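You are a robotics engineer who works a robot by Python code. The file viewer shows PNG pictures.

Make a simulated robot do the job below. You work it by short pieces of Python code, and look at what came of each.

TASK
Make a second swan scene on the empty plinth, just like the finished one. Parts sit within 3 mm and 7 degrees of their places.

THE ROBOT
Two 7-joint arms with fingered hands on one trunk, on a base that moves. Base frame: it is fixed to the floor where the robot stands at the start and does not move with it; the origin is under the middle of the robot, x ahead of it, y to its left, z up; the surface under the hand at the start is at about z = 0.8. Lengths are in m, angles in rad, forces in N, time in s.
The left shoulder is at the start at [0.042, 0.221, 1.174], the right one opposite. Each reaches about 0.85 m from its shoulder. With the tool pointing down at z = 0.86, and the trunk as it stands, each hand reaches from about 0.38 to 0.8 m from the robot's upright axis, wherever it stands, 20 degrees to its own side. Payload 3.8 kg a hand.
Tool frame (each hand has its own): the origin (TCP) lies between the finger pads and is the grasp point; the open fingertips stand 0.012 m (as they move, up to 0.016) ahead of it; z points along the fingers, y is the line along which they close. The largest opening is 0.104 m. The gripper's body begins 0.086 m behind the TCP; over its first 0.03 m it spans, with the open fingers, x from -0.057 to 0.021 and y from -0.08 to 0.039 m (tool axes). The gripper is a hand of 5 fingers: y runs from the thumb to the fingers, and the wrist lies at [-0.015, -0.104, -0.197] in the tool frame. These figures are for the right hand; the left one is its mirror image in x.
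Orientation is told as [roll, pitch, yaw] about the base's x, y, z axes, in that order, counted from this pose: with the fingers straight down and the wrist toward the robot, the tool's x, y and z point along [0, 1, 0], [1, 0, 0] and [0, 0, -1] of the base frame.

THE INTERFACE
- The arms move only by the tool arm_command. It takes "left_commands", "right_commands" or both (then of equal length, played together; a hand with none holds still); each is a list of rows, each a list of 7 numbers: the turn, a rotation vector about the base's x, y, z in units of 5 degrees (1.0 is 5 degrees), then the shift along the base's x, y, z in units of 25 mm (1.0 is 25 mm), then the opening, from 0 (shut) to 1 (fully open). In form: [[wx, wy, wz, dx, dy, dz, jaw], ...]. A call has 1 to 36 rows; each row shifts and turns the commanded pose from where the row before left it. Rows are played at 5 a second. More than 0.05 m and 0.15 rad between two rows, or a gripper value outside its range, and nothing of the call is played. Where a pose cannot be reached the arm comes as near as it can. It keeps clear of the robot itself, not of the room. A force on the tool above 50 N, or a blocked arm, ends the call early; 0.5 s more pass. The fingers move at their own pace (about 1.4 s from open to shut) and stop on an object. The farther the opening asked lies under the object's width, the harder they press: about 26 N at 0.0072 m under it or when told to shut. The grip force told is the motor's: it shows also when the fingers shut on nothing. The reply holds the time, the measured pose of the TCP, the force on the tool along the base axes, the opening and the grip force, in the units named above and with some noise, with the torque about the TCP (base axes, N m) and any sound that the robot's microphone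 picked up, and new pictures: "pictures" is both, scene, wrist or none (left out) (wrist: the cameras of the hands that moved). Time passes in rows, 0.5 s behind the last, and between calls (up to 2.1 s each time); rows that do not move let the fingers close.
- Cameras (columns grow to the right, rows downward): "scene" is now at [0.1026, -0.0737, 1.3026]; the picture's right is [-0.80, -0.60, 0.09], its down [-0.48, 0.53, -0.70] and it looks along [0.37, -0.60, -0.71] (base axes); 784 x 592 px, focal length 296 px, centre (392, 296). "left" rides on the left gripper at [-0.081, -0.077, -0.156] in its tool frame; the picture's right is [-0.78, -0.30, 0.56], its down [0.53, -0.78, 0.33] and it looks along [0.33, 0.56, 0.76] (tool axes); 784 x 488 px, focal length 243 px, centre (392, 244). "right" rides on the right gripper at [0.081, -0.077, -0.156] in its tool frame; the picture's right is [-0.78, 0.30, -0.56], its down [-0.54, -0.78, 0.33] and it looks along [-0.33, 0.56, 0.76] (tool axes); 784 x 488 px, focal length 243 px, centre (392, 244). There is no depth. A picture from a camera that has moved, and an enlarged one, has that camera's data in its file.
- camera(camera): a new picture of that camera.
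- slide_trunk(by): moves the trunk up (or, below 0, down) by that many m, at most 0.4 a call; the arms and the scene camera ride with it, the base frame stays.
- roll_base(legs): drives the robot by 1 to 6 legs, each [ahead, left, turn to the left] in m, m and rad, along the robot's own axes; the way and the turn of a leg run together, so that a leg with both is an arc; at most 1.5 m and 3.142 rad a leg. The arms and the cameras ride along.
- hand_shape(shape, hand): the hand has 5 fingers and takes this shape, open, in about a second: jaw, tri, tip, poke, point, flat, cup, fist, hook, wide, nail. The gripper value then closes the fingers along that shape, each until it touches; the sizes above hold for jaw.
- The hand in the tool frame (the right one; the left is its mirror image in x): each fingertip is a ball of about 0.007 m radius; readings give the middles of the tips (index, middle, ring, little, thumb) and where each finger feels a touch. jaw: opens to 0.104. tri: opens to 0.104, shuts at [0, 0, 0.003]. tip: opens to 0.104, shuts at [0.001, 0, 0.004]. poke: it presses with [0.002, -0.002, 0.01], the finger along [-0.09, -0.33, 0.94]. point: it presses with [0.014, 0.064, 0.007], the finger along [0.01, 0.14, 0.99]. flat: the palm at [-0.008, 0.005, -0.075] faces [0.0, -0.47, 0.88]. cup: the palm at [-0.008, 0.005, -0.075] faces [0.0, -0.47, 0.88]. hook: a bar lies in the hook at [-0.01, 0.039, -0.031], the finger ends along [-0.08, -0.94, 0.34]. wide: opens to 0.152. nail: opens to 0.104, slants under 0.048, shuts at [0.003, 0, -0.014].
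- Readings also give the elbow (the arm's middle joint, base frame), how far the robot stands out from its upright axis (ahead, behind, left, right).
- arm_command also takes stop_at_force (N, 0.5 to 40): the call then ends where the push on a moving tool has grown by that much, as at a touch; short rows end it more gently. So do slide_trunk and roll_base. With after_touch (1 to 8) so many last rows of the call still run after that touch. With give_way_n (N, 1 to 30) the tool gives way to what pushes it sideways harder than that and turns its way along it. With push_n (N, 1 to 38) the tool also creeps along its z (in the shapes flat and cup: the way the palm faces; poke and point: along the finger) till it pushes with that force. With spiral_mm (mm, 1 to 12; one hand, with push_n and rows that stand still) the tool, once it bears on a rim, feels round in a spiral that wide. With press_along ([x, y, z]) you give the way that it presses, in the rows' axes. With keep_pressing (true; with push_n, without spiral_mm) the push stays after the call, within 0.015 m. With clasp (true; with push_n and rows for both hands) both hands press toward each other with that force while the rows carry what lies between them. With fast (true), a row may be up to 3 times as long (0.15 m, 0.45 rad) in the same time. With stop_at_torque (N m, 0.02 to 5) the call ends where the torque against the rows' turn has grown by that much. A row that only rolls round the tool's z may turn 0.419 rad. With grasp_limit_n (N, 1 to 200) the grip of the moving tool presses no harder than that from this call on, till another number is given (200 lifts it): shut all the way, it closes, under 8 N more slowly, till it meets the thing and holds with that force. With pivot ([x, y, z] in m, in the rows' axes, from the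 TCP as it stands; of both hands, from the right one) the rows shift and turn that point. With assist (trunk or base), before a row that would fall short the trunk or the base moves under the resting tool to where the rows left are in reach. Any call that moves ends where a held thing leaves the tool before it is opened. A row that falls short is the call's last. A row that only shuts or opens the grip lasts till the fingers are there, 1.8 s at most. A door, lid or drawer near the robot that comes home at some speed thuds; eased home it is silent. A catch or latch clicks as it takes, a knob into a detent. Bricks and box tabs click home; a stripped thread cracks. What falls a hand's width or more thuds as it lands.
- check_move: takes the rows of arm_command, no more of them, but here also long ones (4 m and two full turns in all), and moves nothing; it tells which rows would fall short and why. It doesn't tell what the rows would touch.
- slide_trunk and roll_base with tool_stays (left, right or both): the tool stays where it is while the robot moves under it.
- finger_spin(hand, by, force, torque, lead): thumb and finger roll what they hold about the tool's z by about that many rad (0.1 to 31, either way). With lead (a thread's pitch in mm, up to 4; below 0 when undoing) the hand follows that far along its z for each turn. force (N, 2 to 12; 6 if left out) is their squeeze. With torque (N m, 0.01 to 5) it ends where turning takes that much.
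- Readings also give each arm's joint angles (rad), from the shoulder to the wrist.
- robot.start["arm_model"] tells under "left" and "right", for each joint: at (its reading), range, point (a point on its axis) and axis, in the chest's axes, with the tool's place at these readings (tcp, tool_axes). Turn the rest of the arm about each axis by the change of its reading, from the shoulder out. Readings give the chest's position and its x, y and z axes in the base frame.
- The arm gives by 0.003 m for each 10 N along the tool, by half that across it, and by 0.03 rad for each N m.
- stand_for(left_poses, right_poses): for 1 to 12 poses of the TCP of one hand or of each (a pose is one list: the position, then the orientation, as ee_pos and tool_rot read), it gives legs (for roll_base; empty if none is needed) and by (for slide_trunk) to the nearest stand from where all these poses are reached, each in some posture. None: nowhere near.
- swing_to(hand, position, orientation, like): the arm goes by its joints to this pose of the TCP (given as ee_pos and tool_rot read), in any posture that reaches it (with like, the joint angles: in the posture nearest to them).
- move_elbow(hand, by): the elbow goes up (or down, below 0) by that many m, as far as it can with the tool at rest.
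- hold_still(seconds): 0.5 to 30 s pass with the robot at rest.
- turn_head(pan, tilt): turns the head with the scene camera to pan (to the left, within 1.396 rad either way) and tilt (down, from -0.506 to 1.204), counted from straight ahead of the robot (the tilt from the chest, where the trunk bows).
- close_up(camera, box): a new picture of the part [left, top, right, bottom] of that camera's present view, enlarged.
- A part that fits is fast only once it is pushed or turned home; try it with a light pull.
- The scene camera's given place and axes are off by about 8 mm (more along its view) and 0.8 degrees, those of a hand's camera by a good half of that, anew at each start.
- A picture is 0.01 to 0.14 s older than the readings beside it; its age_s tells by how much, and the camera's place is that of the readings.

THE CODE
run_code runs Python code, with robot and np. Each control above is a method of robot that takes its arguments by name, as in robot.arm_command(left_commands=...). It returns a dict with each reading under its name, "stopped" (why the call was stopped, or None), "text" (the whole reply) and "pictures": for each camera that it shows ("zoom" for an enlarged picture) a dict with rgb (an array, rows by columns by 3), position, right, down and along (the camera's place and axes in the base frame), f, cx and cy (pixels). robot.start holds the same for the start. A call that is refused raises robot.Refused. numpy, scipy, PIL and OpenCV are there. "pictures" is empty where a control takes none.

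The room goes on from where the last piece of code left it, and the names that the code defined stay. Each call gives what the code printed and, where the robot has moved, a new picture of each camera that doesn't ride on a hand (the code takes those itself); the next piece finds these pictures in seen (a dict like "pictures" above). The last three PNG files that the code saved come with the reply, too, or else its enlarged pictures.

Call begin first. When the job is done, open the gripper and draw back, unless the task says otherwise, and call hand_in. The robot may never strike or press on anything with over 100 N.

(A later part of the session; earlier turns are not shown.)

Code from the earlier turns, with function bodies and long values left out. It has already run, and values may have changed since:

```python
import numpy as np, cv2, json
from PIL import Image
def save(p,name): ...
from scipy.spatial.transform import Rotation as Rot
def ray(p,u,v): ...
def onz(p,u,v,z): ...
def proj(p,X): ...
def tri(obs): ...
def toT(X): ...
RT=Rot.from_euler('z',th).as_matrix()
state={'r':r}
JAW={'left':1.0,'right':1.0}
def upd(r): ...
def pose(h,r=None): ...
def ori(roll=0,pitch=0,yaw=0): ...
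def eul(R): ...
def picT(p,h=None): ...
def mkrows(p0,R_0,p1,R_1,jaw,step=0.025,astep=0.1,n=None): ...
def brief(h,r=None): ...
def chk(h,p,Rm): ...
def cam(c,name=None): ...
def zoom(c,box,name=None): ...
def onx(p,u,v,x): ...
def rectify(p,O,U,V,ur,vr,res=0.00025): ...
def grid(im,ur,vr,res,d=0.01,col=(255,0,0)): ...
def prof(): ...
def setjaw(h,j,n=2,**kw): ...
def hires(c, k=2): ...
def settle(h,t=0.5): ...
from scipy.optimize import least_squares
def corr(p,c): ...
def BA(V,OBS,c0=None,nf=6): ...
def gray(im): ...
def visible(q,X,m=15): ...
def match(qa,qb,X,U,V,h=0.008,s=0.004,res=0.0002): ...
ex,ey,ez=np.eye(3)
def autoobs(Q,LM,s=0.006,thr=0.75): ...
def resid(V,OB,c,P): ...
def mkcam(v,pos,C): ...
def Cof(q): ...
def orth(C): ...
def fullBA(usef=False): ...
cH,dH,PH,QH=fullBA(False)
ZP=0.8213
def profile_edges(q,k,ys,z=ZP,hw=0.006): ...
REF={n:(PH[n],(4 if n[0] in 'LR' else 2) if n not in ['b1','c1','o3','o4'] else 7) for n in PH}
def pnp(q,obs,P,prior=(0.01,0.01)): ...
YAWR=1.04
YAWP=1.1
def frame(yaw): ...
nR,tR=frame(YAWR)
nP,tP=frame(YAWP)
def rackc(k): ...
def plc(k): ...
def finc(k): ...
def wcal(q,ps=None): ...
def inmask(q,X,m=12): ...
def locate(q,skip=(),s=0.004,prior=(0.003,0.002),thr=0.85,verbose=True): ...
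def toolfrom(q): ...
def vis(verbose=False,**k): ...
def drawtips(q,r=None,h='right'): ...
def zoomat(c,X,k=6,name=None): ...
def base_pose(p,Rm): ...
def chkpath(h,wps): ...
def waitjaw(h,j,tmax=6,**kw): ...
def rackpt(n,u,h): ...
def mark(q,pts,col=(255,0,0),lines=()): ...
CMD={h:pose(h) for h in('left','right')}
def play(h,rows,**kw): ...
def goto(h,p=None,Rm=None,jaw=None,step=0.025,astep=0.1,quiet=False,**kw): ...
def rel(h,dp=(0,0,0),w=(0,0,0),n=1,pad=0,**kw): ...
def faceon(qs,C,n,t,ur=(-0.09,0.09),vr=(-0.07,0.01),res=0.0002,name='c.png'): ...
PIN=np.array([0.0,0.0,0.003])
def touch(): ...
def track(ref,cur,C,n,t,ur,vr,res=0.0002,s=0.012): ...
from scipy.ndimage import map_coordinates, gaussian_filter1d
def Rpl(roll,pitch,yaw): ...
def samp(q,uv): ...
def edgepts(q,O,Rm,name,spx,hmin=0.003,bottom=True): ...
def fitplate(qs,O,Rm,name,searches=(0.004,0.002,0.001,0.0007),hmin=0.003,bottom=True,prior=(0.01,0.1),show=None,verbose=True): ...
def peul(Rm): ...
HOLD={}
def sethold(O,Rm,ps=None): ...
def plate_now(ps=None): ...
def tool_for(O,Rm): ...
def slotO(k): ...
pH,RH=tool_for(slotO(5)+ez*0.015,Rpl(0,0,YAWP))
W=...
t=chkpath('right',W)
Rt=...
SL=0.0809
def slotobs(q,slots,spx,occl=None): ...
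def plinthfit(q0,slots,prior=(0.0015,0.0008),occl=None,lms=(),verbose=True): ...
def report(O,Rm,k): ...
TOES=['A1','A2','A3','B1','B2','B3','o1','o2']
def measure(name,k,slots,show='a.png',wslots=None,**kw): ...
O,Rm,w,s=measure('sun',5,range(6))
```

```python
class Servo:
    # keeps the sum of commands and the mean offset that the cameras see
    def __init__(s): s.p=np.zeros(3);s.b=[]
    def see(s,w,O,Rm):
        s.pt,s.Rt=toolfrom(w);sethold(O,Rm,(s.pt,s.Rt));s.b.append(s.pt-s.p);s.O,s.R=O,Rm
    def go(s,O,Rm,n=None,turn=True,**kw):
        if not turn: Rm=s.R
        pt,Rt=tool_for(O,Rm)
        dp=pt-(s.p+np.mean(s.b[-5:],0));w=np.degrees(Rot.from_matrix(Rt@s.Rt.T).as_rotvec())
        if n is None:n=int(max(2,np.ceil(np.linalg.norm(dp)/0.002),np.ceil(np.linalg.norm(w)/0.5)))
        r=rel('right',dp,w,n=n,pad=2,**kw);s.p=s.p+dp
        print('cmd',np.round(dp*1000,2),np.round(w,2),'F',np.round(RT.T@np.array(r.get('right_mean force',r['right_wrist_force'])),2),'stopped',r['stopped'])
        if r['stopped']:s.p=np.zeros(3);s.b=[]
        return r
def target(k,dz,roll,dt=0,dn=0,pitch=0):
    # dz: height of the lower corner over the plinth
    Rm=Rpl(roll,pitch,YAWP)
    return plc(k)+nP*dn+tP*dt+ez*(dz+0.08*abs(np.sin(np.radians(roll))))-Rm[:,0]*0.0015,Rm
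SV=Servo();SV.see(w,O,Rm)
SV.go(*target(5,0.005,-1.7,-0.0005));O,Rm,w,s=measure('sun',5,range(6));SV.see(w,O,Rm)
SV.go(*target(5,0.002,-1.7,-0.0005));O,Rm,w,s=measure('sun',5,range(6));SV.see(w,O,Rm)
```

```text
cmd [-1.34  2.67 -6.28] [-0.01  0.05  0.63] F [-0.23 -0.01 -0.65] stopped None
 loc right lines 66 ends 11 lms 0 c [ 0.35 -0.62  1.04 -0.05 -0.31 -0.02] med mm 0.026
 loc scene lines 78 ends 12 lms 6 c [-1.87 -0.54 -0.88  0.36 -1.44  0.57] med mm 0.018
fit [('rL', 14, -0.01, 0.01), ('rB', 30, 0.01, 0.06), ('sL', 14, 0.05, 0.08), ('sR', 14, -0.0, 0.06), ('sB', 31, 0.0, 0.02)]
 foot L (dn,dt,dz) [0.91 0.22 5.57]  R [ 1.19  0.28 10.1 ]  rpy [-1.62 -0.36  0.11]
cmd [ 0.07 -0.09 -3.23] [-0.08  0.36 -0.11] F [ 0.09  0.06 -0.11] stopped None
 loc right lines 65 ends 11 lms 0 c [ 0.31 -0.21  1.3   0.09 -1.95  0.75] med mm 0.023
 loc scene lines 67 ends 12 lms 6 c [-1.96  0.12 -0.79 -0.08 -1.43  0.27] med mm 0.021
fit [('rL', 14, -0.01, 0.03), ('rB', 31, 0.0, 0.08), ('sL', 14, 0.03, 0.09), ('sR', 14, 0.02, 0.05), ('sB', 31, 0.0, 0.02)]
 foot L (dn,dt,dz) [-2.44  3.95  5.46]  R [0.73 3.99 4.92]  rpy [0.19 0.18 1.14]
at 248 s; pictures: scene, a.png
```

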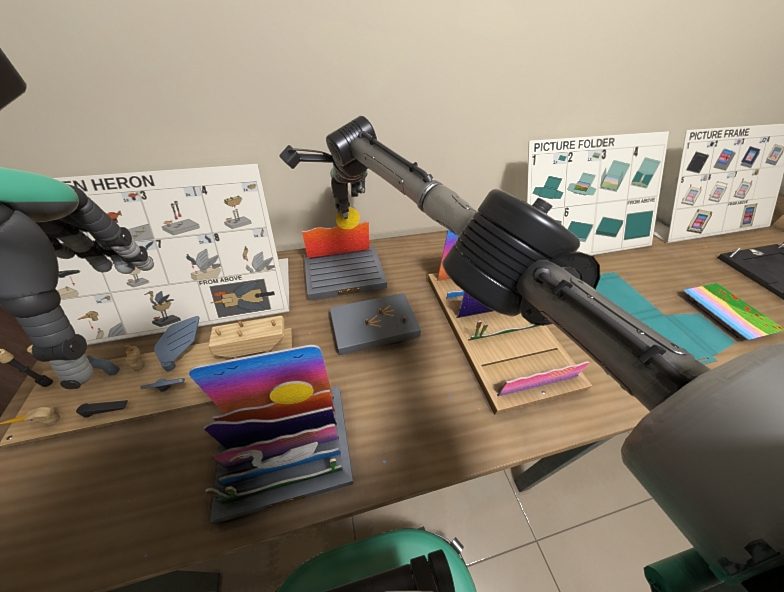

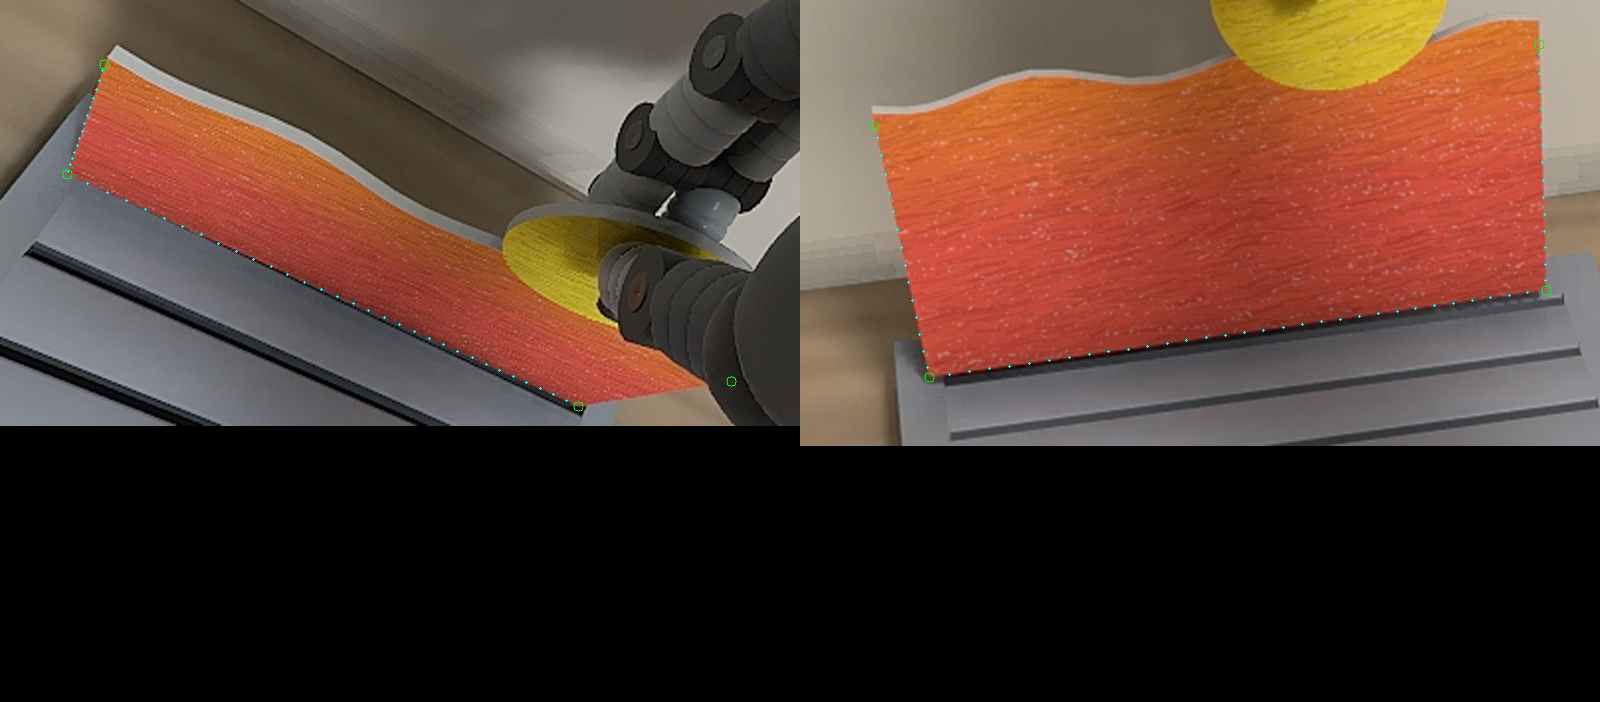

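```python
def inhand():
    return np.round(HOLD['O']*1000,2),np.round(peul(ori()@HOLD['R']),2)
import io,contextlib
def quiet(f,*a,**k):
    with contextlib.redirect_stdout(io.StringIO()):return f(*a,**k)
print(inhand())
for act in ['hold','hold','up','down','up','down','hold','up','down']:
    if act=='hold':settle('right',2)
    else:
        d=np.array([0,0,0.003 if act=='up' else -0.003]);rel('right',d,n=2,pad=2);SV.p=SV.p+d
    O,Rm,w,s=quiet(measure,'sun',5,range(6),show=None);SV.see(w,O,Rm)
    print(act,inhand(),np.round(np.array(state['r']['right_fingertips'])[[0,1,4]].ravel()*1000,1),state['r']['right_grip_force'],np.round(SV.b[-1]*1000,2))
save(w,'a.png')
```

```text
(array([ 24.96,  -9.46, 114.77]), array([0.94, 3.45, 2.04]))
hold (array([ 21.28,  -8.46, 115.05]), array([-1.06,  3.26,  1.58])) [ 8.6  6.4  5.1 -7.   6.7  3.8  1.4 -6.3  2.6] 9.5 [761.36 -83.86 951.28]
hold (array([ 21.28,  -8.41, 115.09]), array([-1.05,  3.27,  1.6 ])) [ 8.6  6.4  5.1 -7.   6.7  3.8  1.4 -6.3  2.6] 10.2 [761.35 -83.85 951.3 ]
up (array([ 21.29,  -8.33, 115.22]), array([-1.04,  3.27,  1.62])) [ 8.6  6.4  5.1 -7.   6.7  3.8  1.4 -6.3  2.6] 10.2 [761.8  -84.01 951.37]
down (array([ 21.6 ,  -8.39, 115.13]), array([-0.89,  3.26,  1.67])) [ 8.6  6.4  5.1 -7.   6.7  3.8 -0.1 -5.9  3.1] 10.3 [762.31 -83.94 952.17]
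up (array([ 24.  ,  -9.16, 114.79]), array([0.39, 3.57, 1.46])) [ 8.6  6.4  5.1 -8.8  6.5  4.1  0.4 -7.   3.5] 10.9 [761.47 -84.51 951.74]
down (array([ 24.02,  -9.14, 114.82]), array([0.41, 3.67, 1.57])) [ 8.6  6.4  5.1 -8.8  6.5  4.1  0.4 -7.   3.5] 9.7 [761.03 -84.23 952.27]
hold (array([ 24.  ,  -9.13, 114.82]), array([0.45, 3.54, 1.6 ])) [ 8.6  6.4  5.1 -8.8  6.5  4.1  0.4 -7.   3.5] 9.7 [761.06 -83.94 952.35]
up (array([ 24.6 ,  -9.34, 114.63]), array([0.69, 3.5 , 1.69])) [ 8.6  6.4  5.1 -7.5  7.   4.2  0.4 -7.   3.5] 10.1 [761.43 -83.85 952.08]
down (array([ 24.61,  -9.24, 114.89]), array([0.69, 3.44, 1.79])) [ 8.6  6.4  5.1 -7.5  7.   4.2  0.4 -7.   3.5] 9.9 [760.75 -85.01 951.9 ]
at 260 s; pictures: scene, a.png
```

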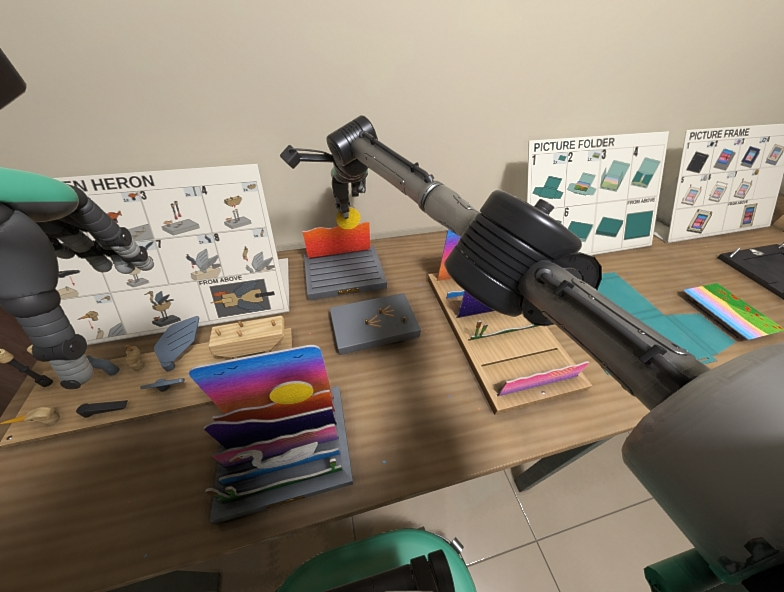

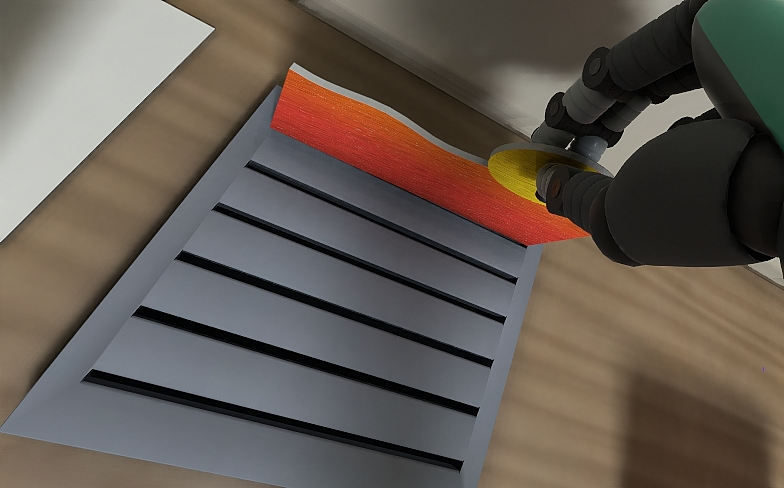

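```python
def look(name,k,slots,**kw):
    global O,Rm,w,s
    buf=io.StringIO()
    with contextlib.redirect_stdout(buf): O,Rm,w,s=measure(name,k,slots,**kw)
    L=buf.getvalue().strip().split('\n');print('  ',L[-2]);SV.see(w,O,Rm);o=report(O,Rm,k);return o
SV.go(*target(5,0.003,-3.5,-0.004));look('sun',5,range(6))
SV.go(*target(5,0.0015,-3.5,-0.004));look('sun',5,range(6))
SV.go(*target(5,-0.002,-3.5,-0.004),turn=True,stop_at_force=3);look('sun',5,range(6),hmin=0.006);
```

```text
cmd [0.28 0.02 3.33] [-3.49 -0.24 -0.85] F [ 0.19 -0.59  0.04] stopped None
   fit [('rL', 14, 0.01, 0.03), ('rB', 31, -0.01, 0.1), ('sL', 14, -0.02, 0.04), ('sR', 14, 0.03, 0.04), ('sB', 31, -0.0, 0.01)]
 foot L (dn,dt,dz) [ 2.83 -6.92  0.92]  R [-2.97 -6.33 13.36]  rpy [-4.46  0.56 -2.13]
cmd [-0.48  0.01 -1.42] [ 0.96 -0.56  2.12] F [ 0.28  0.23 -0.16] stopped None
   fit [('rL', 14, -0.01, 0.05), ('rB', 31, 0.01, 0.03), ('sL', 14, -0.01, 0.05), ('sR', 14, 0.03, 0.04), ('sB', 31, -0.0, 0.02)]
 foot L (dn,dt,dz) [ 3.12 -5.47  0.94]  R [ 0.16 -5.16 10.58]  rpy [-3.45 -0.64 -1.02]
cmd [-0.07  0.29 -3.46] [-0.05  0.64  1.02] F [-0.1   0.11  0.01] stopped None
   fit [('rL', 14, -0.01, 0.03), ('rB', 31, 0.0, 0.06), ('sL', 14, 0.03, 0.07), ('sR', 14, 0.01, 0.06), ('sB', 31, -0.02, 0.08)]
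 foot L (dn,dt,dz) [ 2.1  -0.04  0.92]  R [1.4  0.02 5.17]  rpy [-1.52 -0.77 -0.23]
at 264 s; pictures: scene, a.png
```

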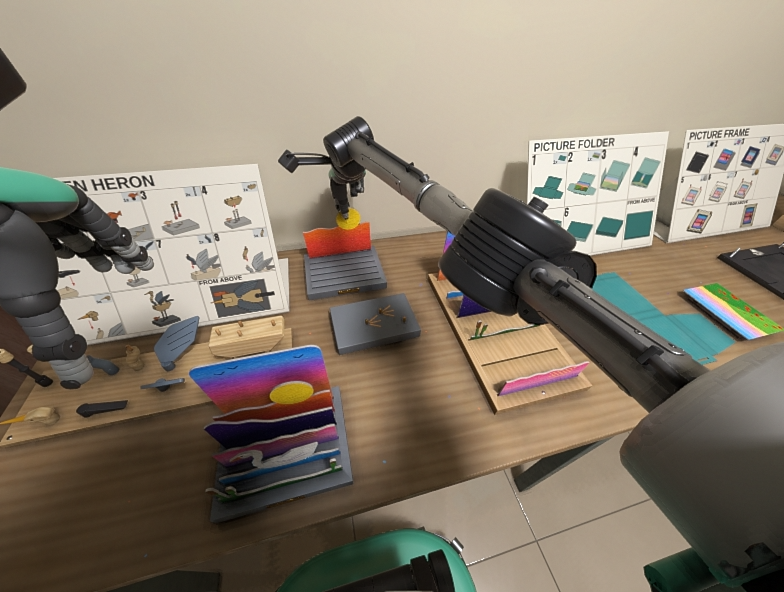

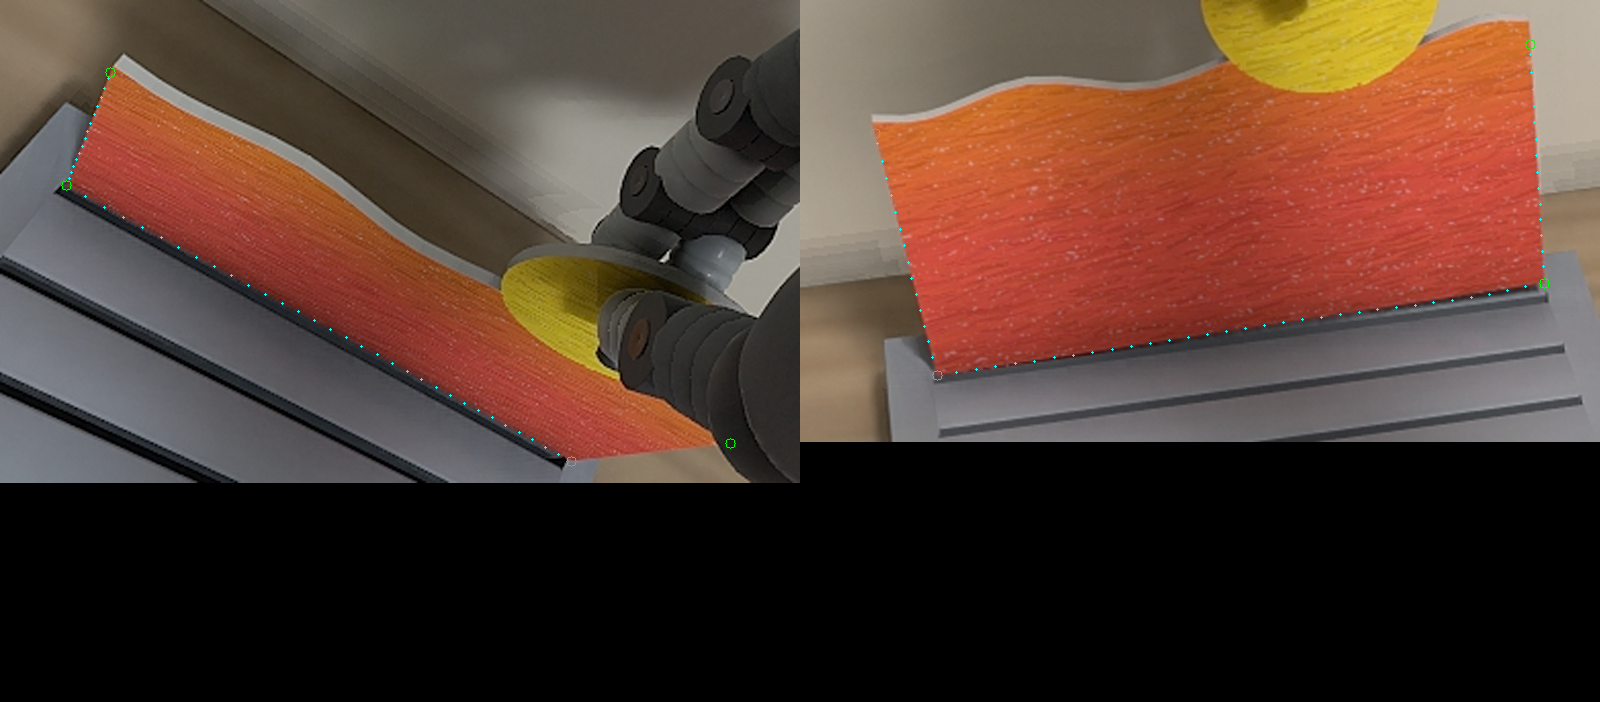

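```python
def step(dp,w=(0,0,0),n=None,**kw):
    dp=np.array(dp,float)/1000
    if n is None:n=int(max(2,np.ceil(np.linalg.norm(dp)/0.001),np.ceil(np.linalg.norm(w)/0.5)))
    r=rel('right',dp,w,n=n,pad=2,**kw);SV.p=SV.p+dp
    print('step',dp*1000,w,'F',np.round(RT.T@np.array(r.get('right_mean force',r['right_wrist_force'])),2),'stopped',r['stopped'])
    if r['stopped']:SV.p=np.zeros(3);SV.b=[]
    return r
for i in range(5):
    step((-1,-0.3,0),stop_at_force=3)
    o=look('sun',5,range(6),hmin=0.006);print('   ',inhand())
    if o[0][2]<0.3 or o[0][0]<-0.5:break
```

```text
step [-1.  -0.3  0. ] (0, 0, 0) F [-0.25 -0.2   0.11] stopped None
   fit [('rL', 14, -0.01, 0.03), ('rB', 31, 0.0, 0.03), ('sL', 14, 0.01, 0.05), ('sR', 14, 0.03, 0.05), ('sB', 31, -0.0, 0.04)]
 foot L (dn,dt,dz) [ 2.03 -0.15  0.87]  R [ 1.01 -0.1   4.63]  rpy [-1.34 -1.05 -0.34]
    (array([ 27.21,  -4.88, 114.52]), array([ 1.79,  2.27, -1.56]))
step [-1.  -0.3  0. ] (0, 0, 0) F [-0.35  0.04  0.  ] stopped None
   fit [('rL', 14, -0.01, 0.02), ('rB', 30, 0.08, 0.13), ('sL', 14, 0.05, 0.08), ('sR', 14, -0.01, 0.04), ('sB', 29, 0.01, 0.14)]
 foot L (dn,dt,dz) [ 0.52 -8.54 -4.72]  R [-2.07 -7.92  9.1 ]  rpy [-4.96 -0.68 -0.87]
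    (array([ 20.32,  -6.33, 115.52]), array([-1.78,  2.59, -2.06]))
at 266 s; pictures: scene, a.png
```

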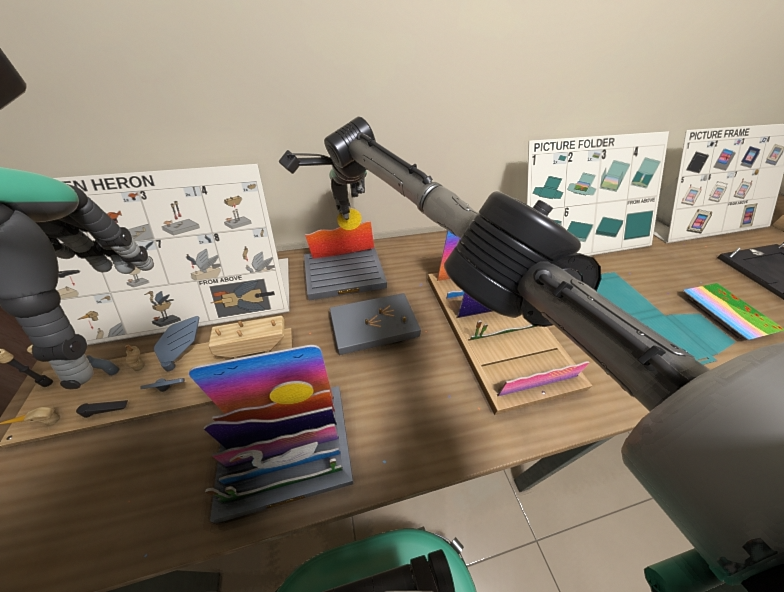

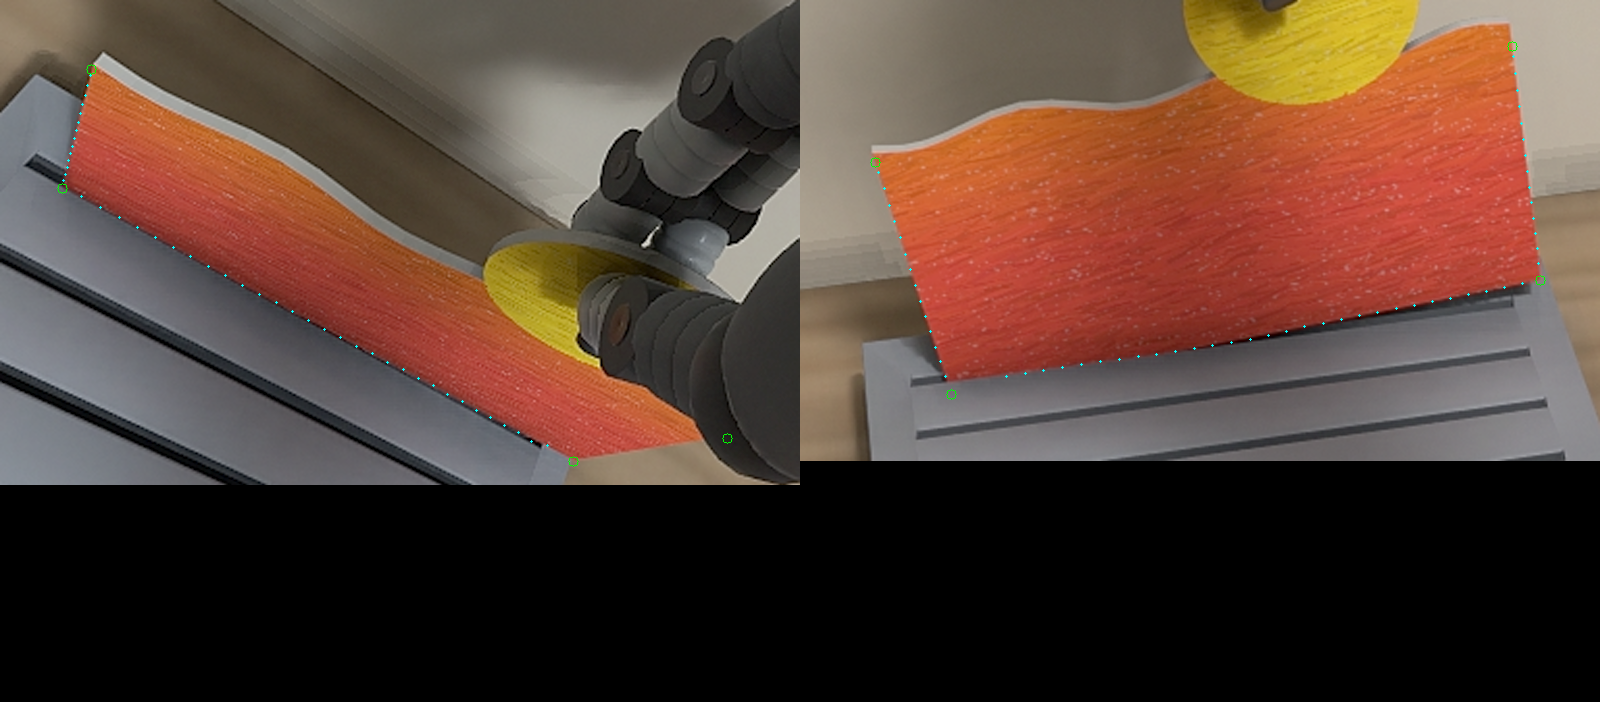

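```python
SV.go(*target(5,-0.0045,-4.5,-0.0005),stop_at_force=3);o=look('sun',5,range(6),hmin=0.009);print(inhand())
SV.go(*target(5,-0.0045,-2.5,0.0003),stop_at_force=3);o=look('sun',5,range(6),hmin=0.009);print(inhand())
```

```text
cmd [ 2.48  6.48 -0.64] [0.45 0.69 0.87] F [-0.08  0.13 -0.36] stopped None
   fit [('rL', 14, -0.01, 0.02), ('rB', 30, 0.03, 0.1), ('sL', 14, 0.06, 0.08), ('sR', 14, 0.0, 0.05), ('sB', 27, 0.04, 0.17)]
 foot L (dn,dt,dz) [-0.05 -0.94 -5.45]  R [ 0.79 -0.39  7.78]  rpy [-4.74 -0.25  0.32]
(array([ 20.45,  -6.17, 115.65]), array([-1.59,  2.43, -1.97]))
cmd [ 0.14 -3.12 -3.05] [ 2.24  0.3  -0.32] F [ 0.17  0.27 -0.16] stopped None
   fit [('rL', 14, -0.01, 0.02), ('rB', 30, 0.0, 0.04), ('sL', 14, 0.04, 0.04), ('sR', 14, -0.1, 0.13), ('sB', 31, 0.05, 0.91)]
 foot L (dn,dt,dz) [ 0.45  0.92 -3.09]  R [-1.36  1.06  3.34]  rpy [-2.3   0.16 -0.65]
(array([ 20.4 ,  -6.78, 113.89]), array([-1.76,  2.63, -2.38]))
at 270 s; pictures: scene, a.png
```

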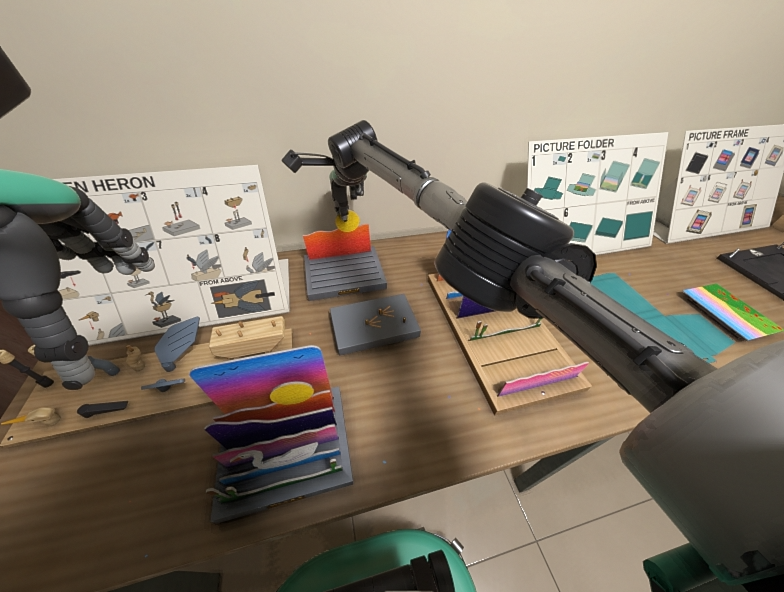

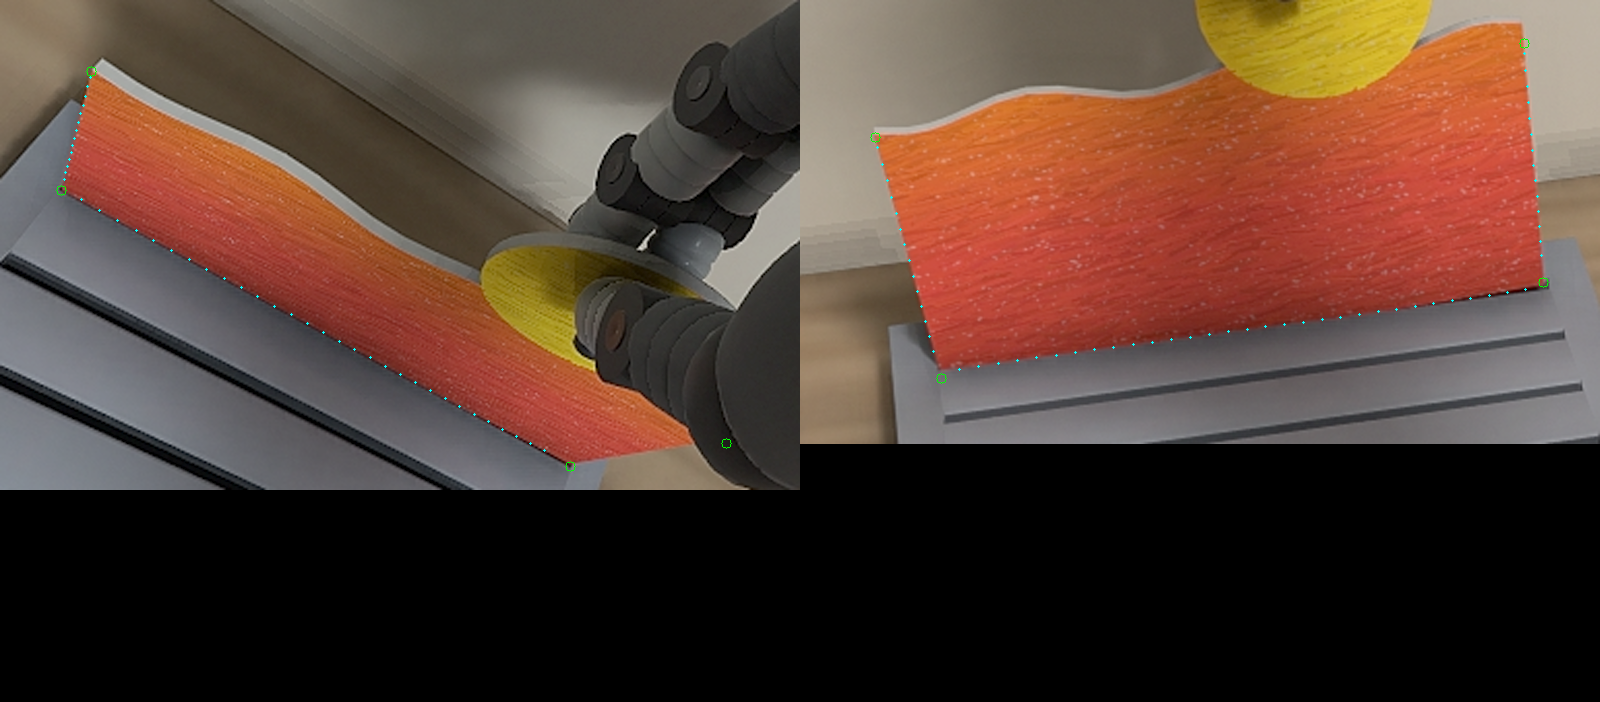

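```python
step((0,-4.0,-3.0),(2.2,0,0),n=6,stop_at_force=3)
s=plinthfit(zoomat('scene',plc(5)+[-0.04,0,0.03],5),range(5),prior=(0.002,0.002),lms=TOES);o=[s]
r=step((0,0,-10),n=14,stop_at_force=2.5);brief('right')
s=plinthfit(zoomat('scene',plc(5)+[-0.04,0,0.03],5),range(5),prior=(0.002,0.002),lms=TOES);o.append(s)
faceon(o,plc(5),nP,tP,vr=(-0.125,0.01),res=0.00025);
w=zoomat('right',plc(5),2,'a.png')
```

```text
step [ 0. -4. -3.] (2.2, 0, 0) F [ 0.36  0.12 -0.16] stopped None
 loc scene lines 65 ends 10 lms 2 c [-2.22  0.25 -0.73 -0.23 -1.67  0.27] med mm 0.011
step [  0.   0. -10.] (0, 0, 0) F [ 0.12 -0.87  0.57] stopped None
right p [ 0.7608 -0.083   0.925 ] rpy [ 1.32 -2.69  2.81] F [ 0.2 -1.8  0.6] Tq [0.02 0.02 0.  ] gap 0.0002 grip 10.3 stopped: None
 loc scene lines 65 ends 10 lms 2 c [-2.28  0.07 -0.83 -0.15 -1.75  0.16] med mm 0.013
at 275 s; pictures: scene, c.png, a.png
```

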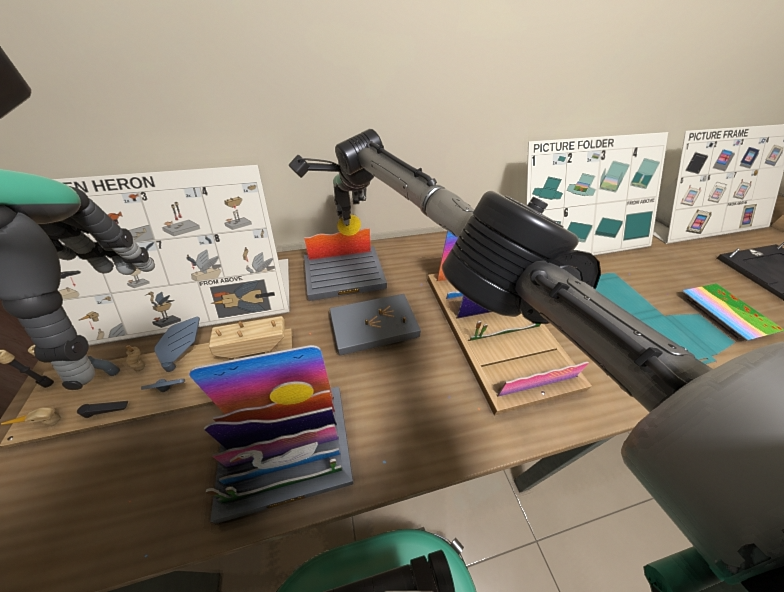

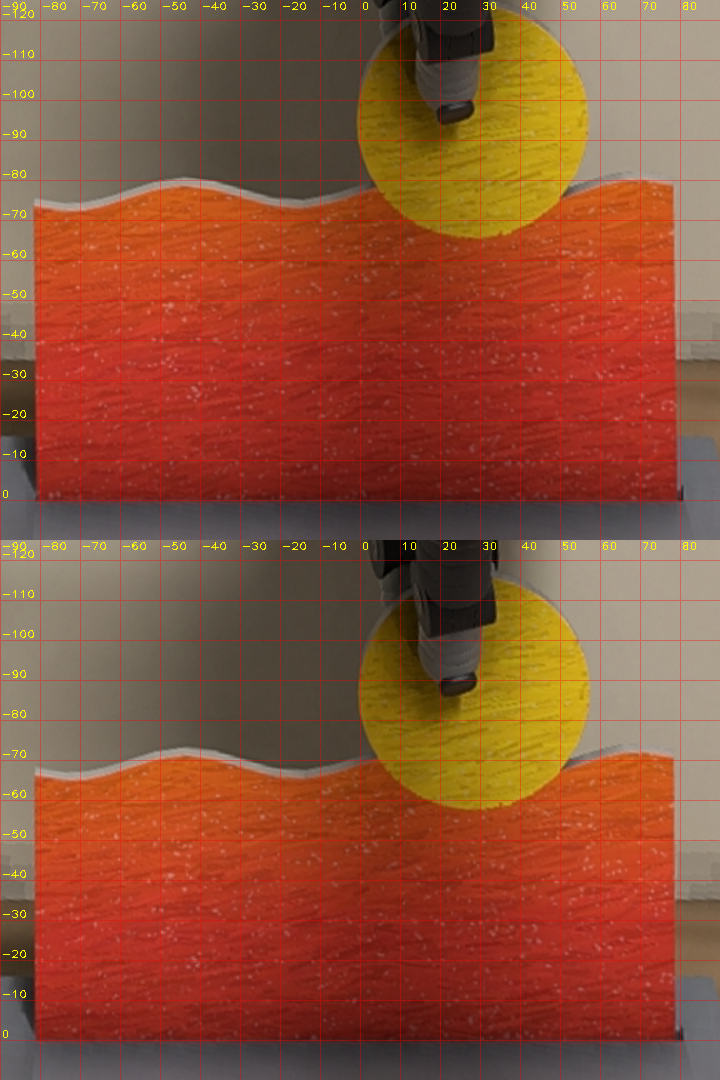

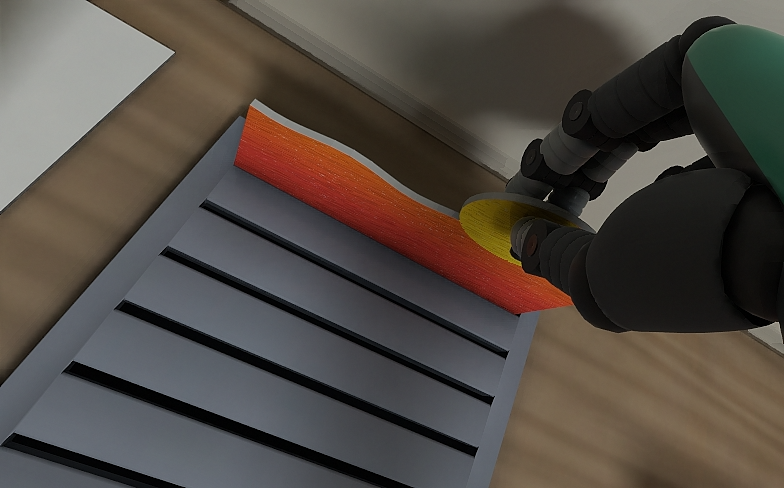

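```python
waitjaw('right',0.13);brief('right')
rel('right',(0,0,0.03),n=8,stop_at_force=3);rel('right',(-0.02,0,0.04),n=4);brief('right')
s=plinthfit(zoomat('scene',plc(5)+[-0.04,0,0.03],5),range(5),prior=(0.002,0.002),lms=TOES)
w=plinthfit(zoomat('right',plc(4),2,'a.png'),range(5))
faceon([s,w],plc(5),nP,tP,vr=(-0.125,0.01),res=0.00025);
```

```text
gap 0.0124 grip 0.0 tips [[8.2, 14.1, 3.8], [-8.1, 14.0, 4.0], [-24.3, -7.5, -55.7], [-36.3, -8.4, -62.3], [0.2, -14.0, 2.7]]
right p [ 0.761  -0.0826  0.9231] rpy [ 1.26 -2.52  2.92] F [-0.4  0.2 -1. ] Tq [-0.   -0.01  0.01] gap 0.0124 grip 0.0 stopped: None
right p [ 0.7407 -0.0829  0.9943] rpy [ 1.32 -2.69  2.69] F [ 0.5  0.4 -0.2] Tq [0.   0.01 0.  ] gap 0.0124 grip 0.0 stopped: None
 loc scene lines 65 ends 10 lms 2 c [-2.55  0.28 -0.8  -0.2  -1.87 -0.12] med mm 0.013
 loc right lines 65 ends 10 lms 0 c [ 0.79  0.1  -0.54  0.04  1.33  0.63] med mm 0.027
at 280 s; pictures: scene, a.png, c.png
```

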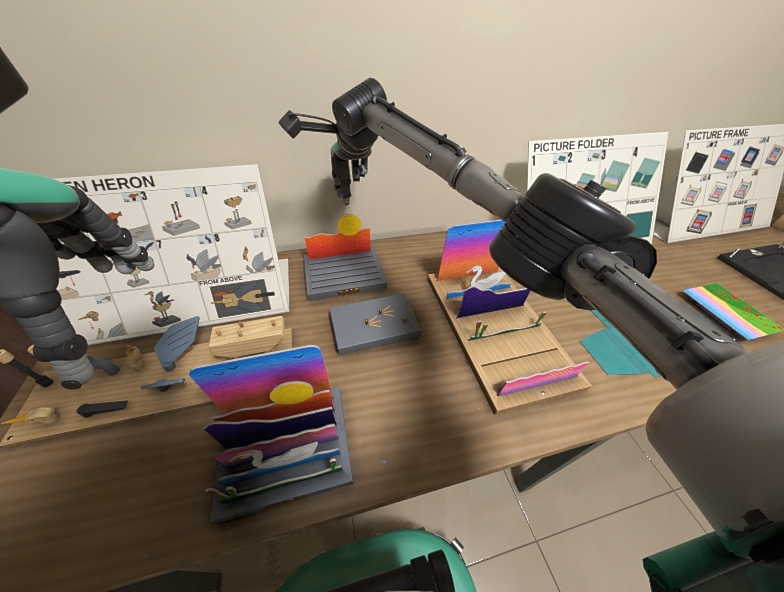

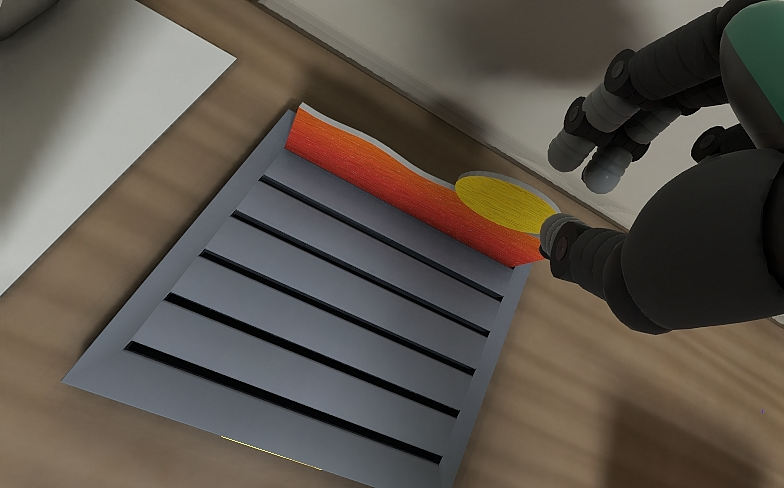

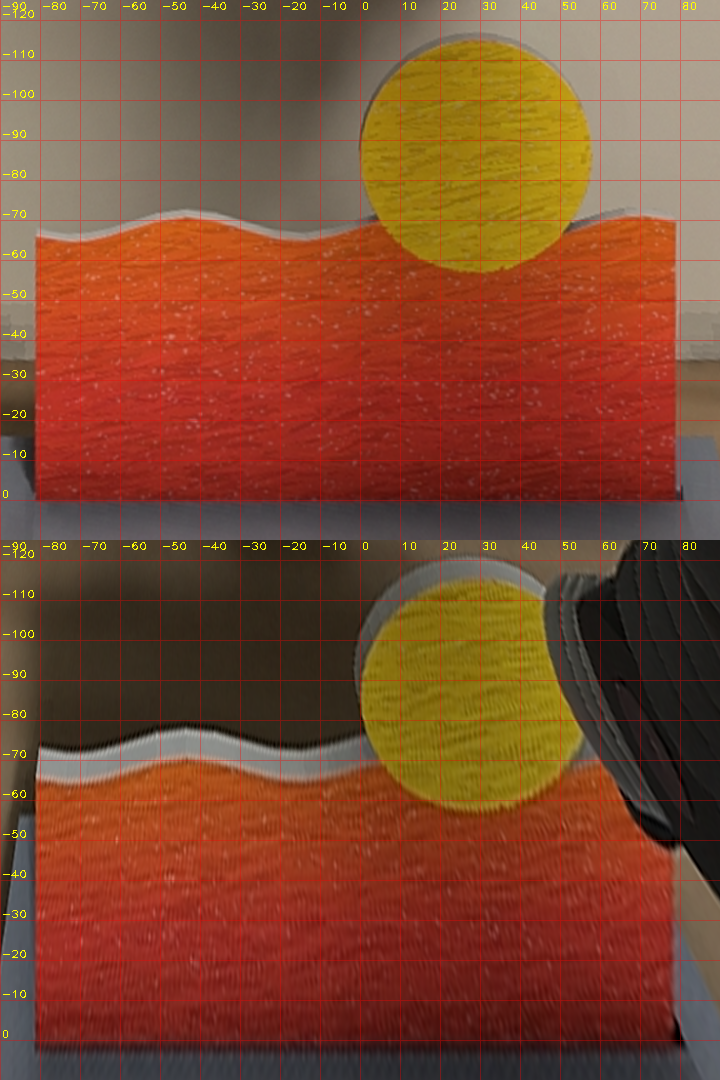

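```python
Rg=ori(0,-3.5,YAWR)
G=rackpt('reeds',0.004,0.007);Tg=G-Rg@PIN;print(Tg)
W=[([0.62,-0.14,1.02],Rg),([0.46,-0.30,1.02],Rg),([Tg[0],Tg[1],0.96],Rg),(Tg+ez*0.03,Rg)]
t=chkpath('right',W+[(Tg,Rg)]);print(t)
JAW['right']=0.09
if t.startswith('every'):
    for i,(p,Rt) in enumerate(W):
        r=goto('right',p,Rt,step=0.025 if i<3 else 0.01)
        if r['stopped']:break
w=zoomat('right',G,2.2);s=zoomat('scene',G+ez*0.02,6)
faceon([s,w],rackc(2),nR,tR)
w['rgb']=drawtips(w);Image.fromarray(mark(w,[G])).save('a.png');s['rgb']=drawtips(s);Image.fromarray(mark(s,[G])).save('b.png')
```

```text
[ 0.4388 -0.3646  0.8296]
every row is in reach
right p [ 0.6207 -0.143   1.0195] rpy [ 0.   -3.44  1.32] F [0.5 0.  0.2] Tq [-0.01 -0.02 -0.01] gap 0.0079 grip 0.0 stopped: None
right p [ 0.4596 -0.2989  1.0195] rpy [-0.06 -3.5   0.86] F [-0.2 -0.8 -0.8] Tq [-0.   -0.02  0.03] gap 0.0079 grip 0.0 stopped: None
right p [ 0.4382 -0.3662  0.9615] rpy [-0.06 -3.5   0.86] F [-0.5 -0.7 -0.4] Tq [ 0.03 -0.01 -0.02] gap 0.0079 grip 0.1 stopped: None
right p [ 0.4376 -0.3632  0.8587] rpy [-0.06 -3.5   0.86] F [ 0.  -1.4  0.6] Tq [-0.02 -0.02  0.03] gap 0.0079 grip 0.1 stopped: None
at 288 s; pictures: scene, c.png, a.png, b.png
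```

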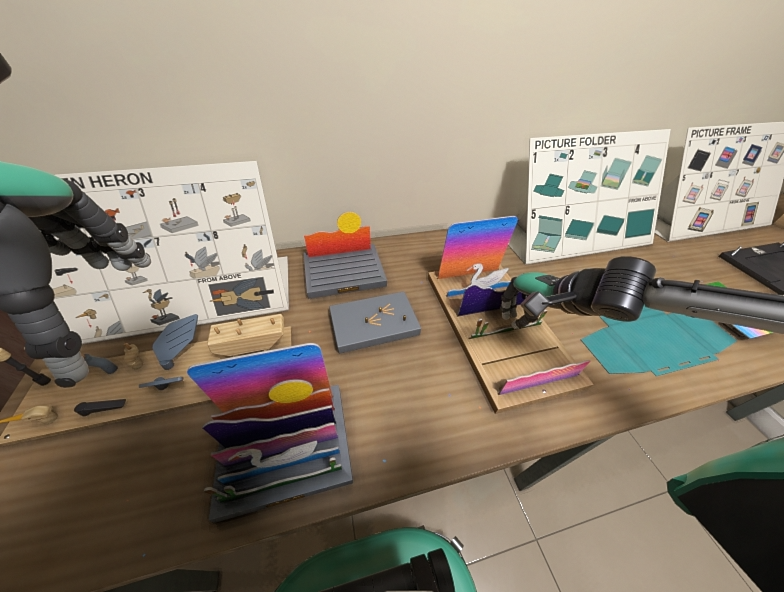

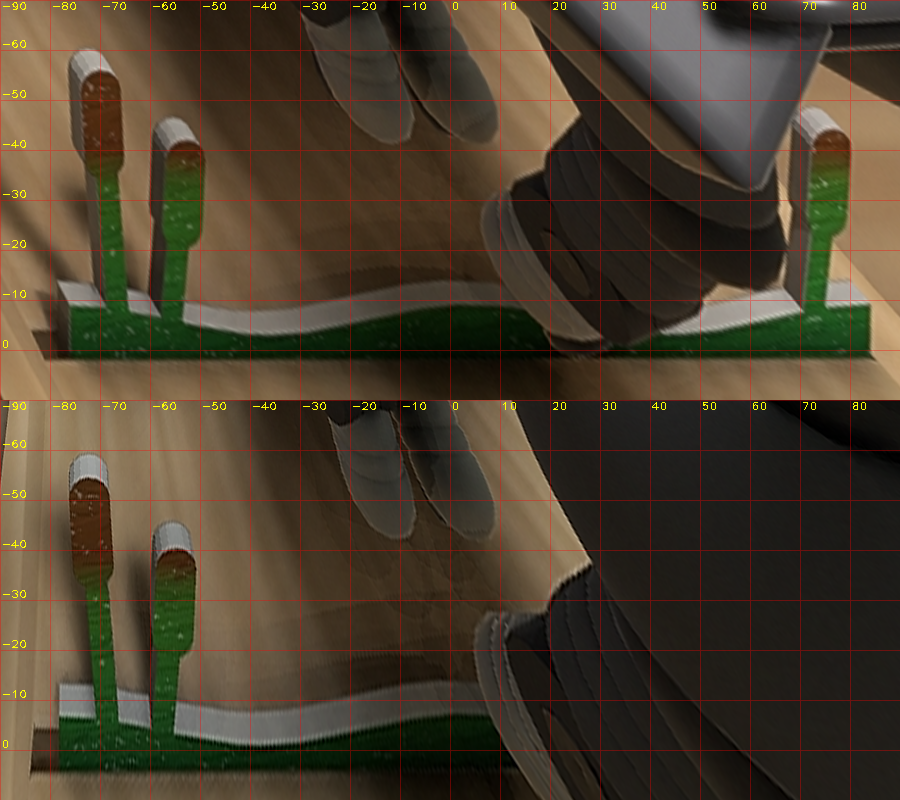

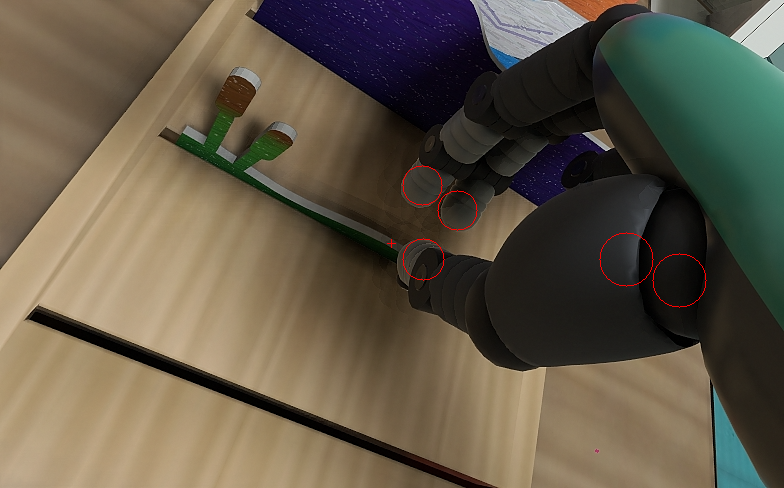

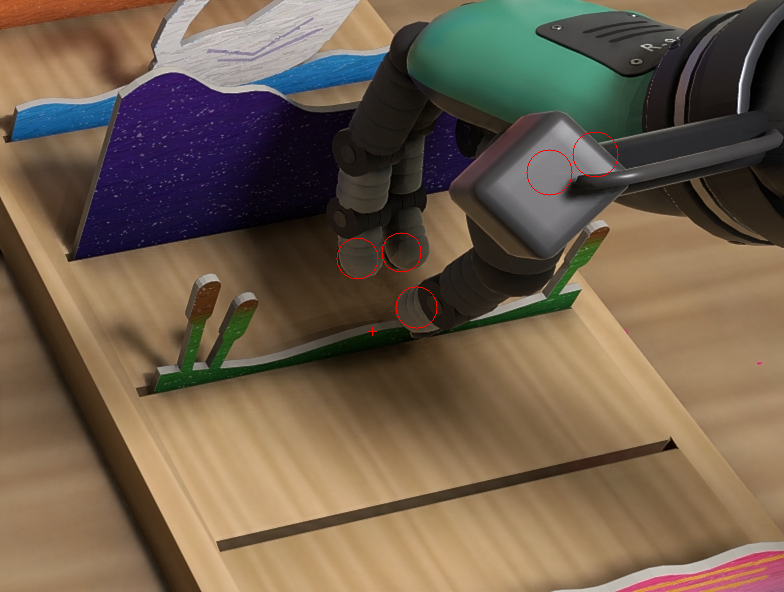

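```python
Tg=rackpt('reeds',0.003,0.007)-Rg@PIN
goto('right',Tg+ez*0.005,Rg,step=0.005,stop_at_force=3)
r=rel('right',(0,0,-0.008),n=16,stop_at_force=1.5);brief('right');touch()
r=settle('right');brief('right');touch()
w=zoomat('right',G,5);w['rgb']=drawtips(w);Image.fromarray(mark(w,[G])).save('a.png')
```

```text
right p [ 0.4405 -0.3623  0.8327] rpy [-0.06 -3.44  1.38] F [-0.5 -0.6  0. ] Tq [0.   0.02 0.  ] gap 0.0079 grip 0.0 stopped: None
right p [ 0.4391 -0.3639  0.8344] rpy [-0.06 -3.44  1.38] F [ 0.6 -0.6  0.3] Tq [ 0.01 -0.02 -0.01] gap 0.0083 grip 0.0 stopped: stopped in row 4 (right hand): the force on the tool changed by as much as was asked; the commanded pose now lies on the row's line, as far along as the tool got
    ['right_fingertips: [[0.0083, 0.0116, 0.0037], [-0.008, 0.0111, 0.0044], [-0.0243, -0.0075, -0.0557], [-0.0363, -0.0084, -0.0623], [0.0005, -0.0131, 0.0037]]', 'right_touch: [-, -, -, -, [0.0037, -0.0163, 0.0121]]']
right p [ 0.4392 -0.3638  0.8344] rpy [-0.06 -3.44  1.38] F [0.5 0.3 1.2] Tq [ 0.   -0.01  0.02] gap 0.0095 grip 0.1 stopped: None
    ['right_mean force: [0.44, -0.55, 0.56]', 'right_fingertips: [[0.0083, 0.0116, 0.0037], [-0.008, 0.0111, 0.0044], [-0.0243, -0.0075, -0.0557], [-0.0363, -0.0084, -0.0623], [0.0005, -0.0131, 0.0037]]', 'right_touch: [-, -, -, -, [0.0034, -0.0162, 0.0121]]']
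at 292 s; pictures: scene, a.png
```

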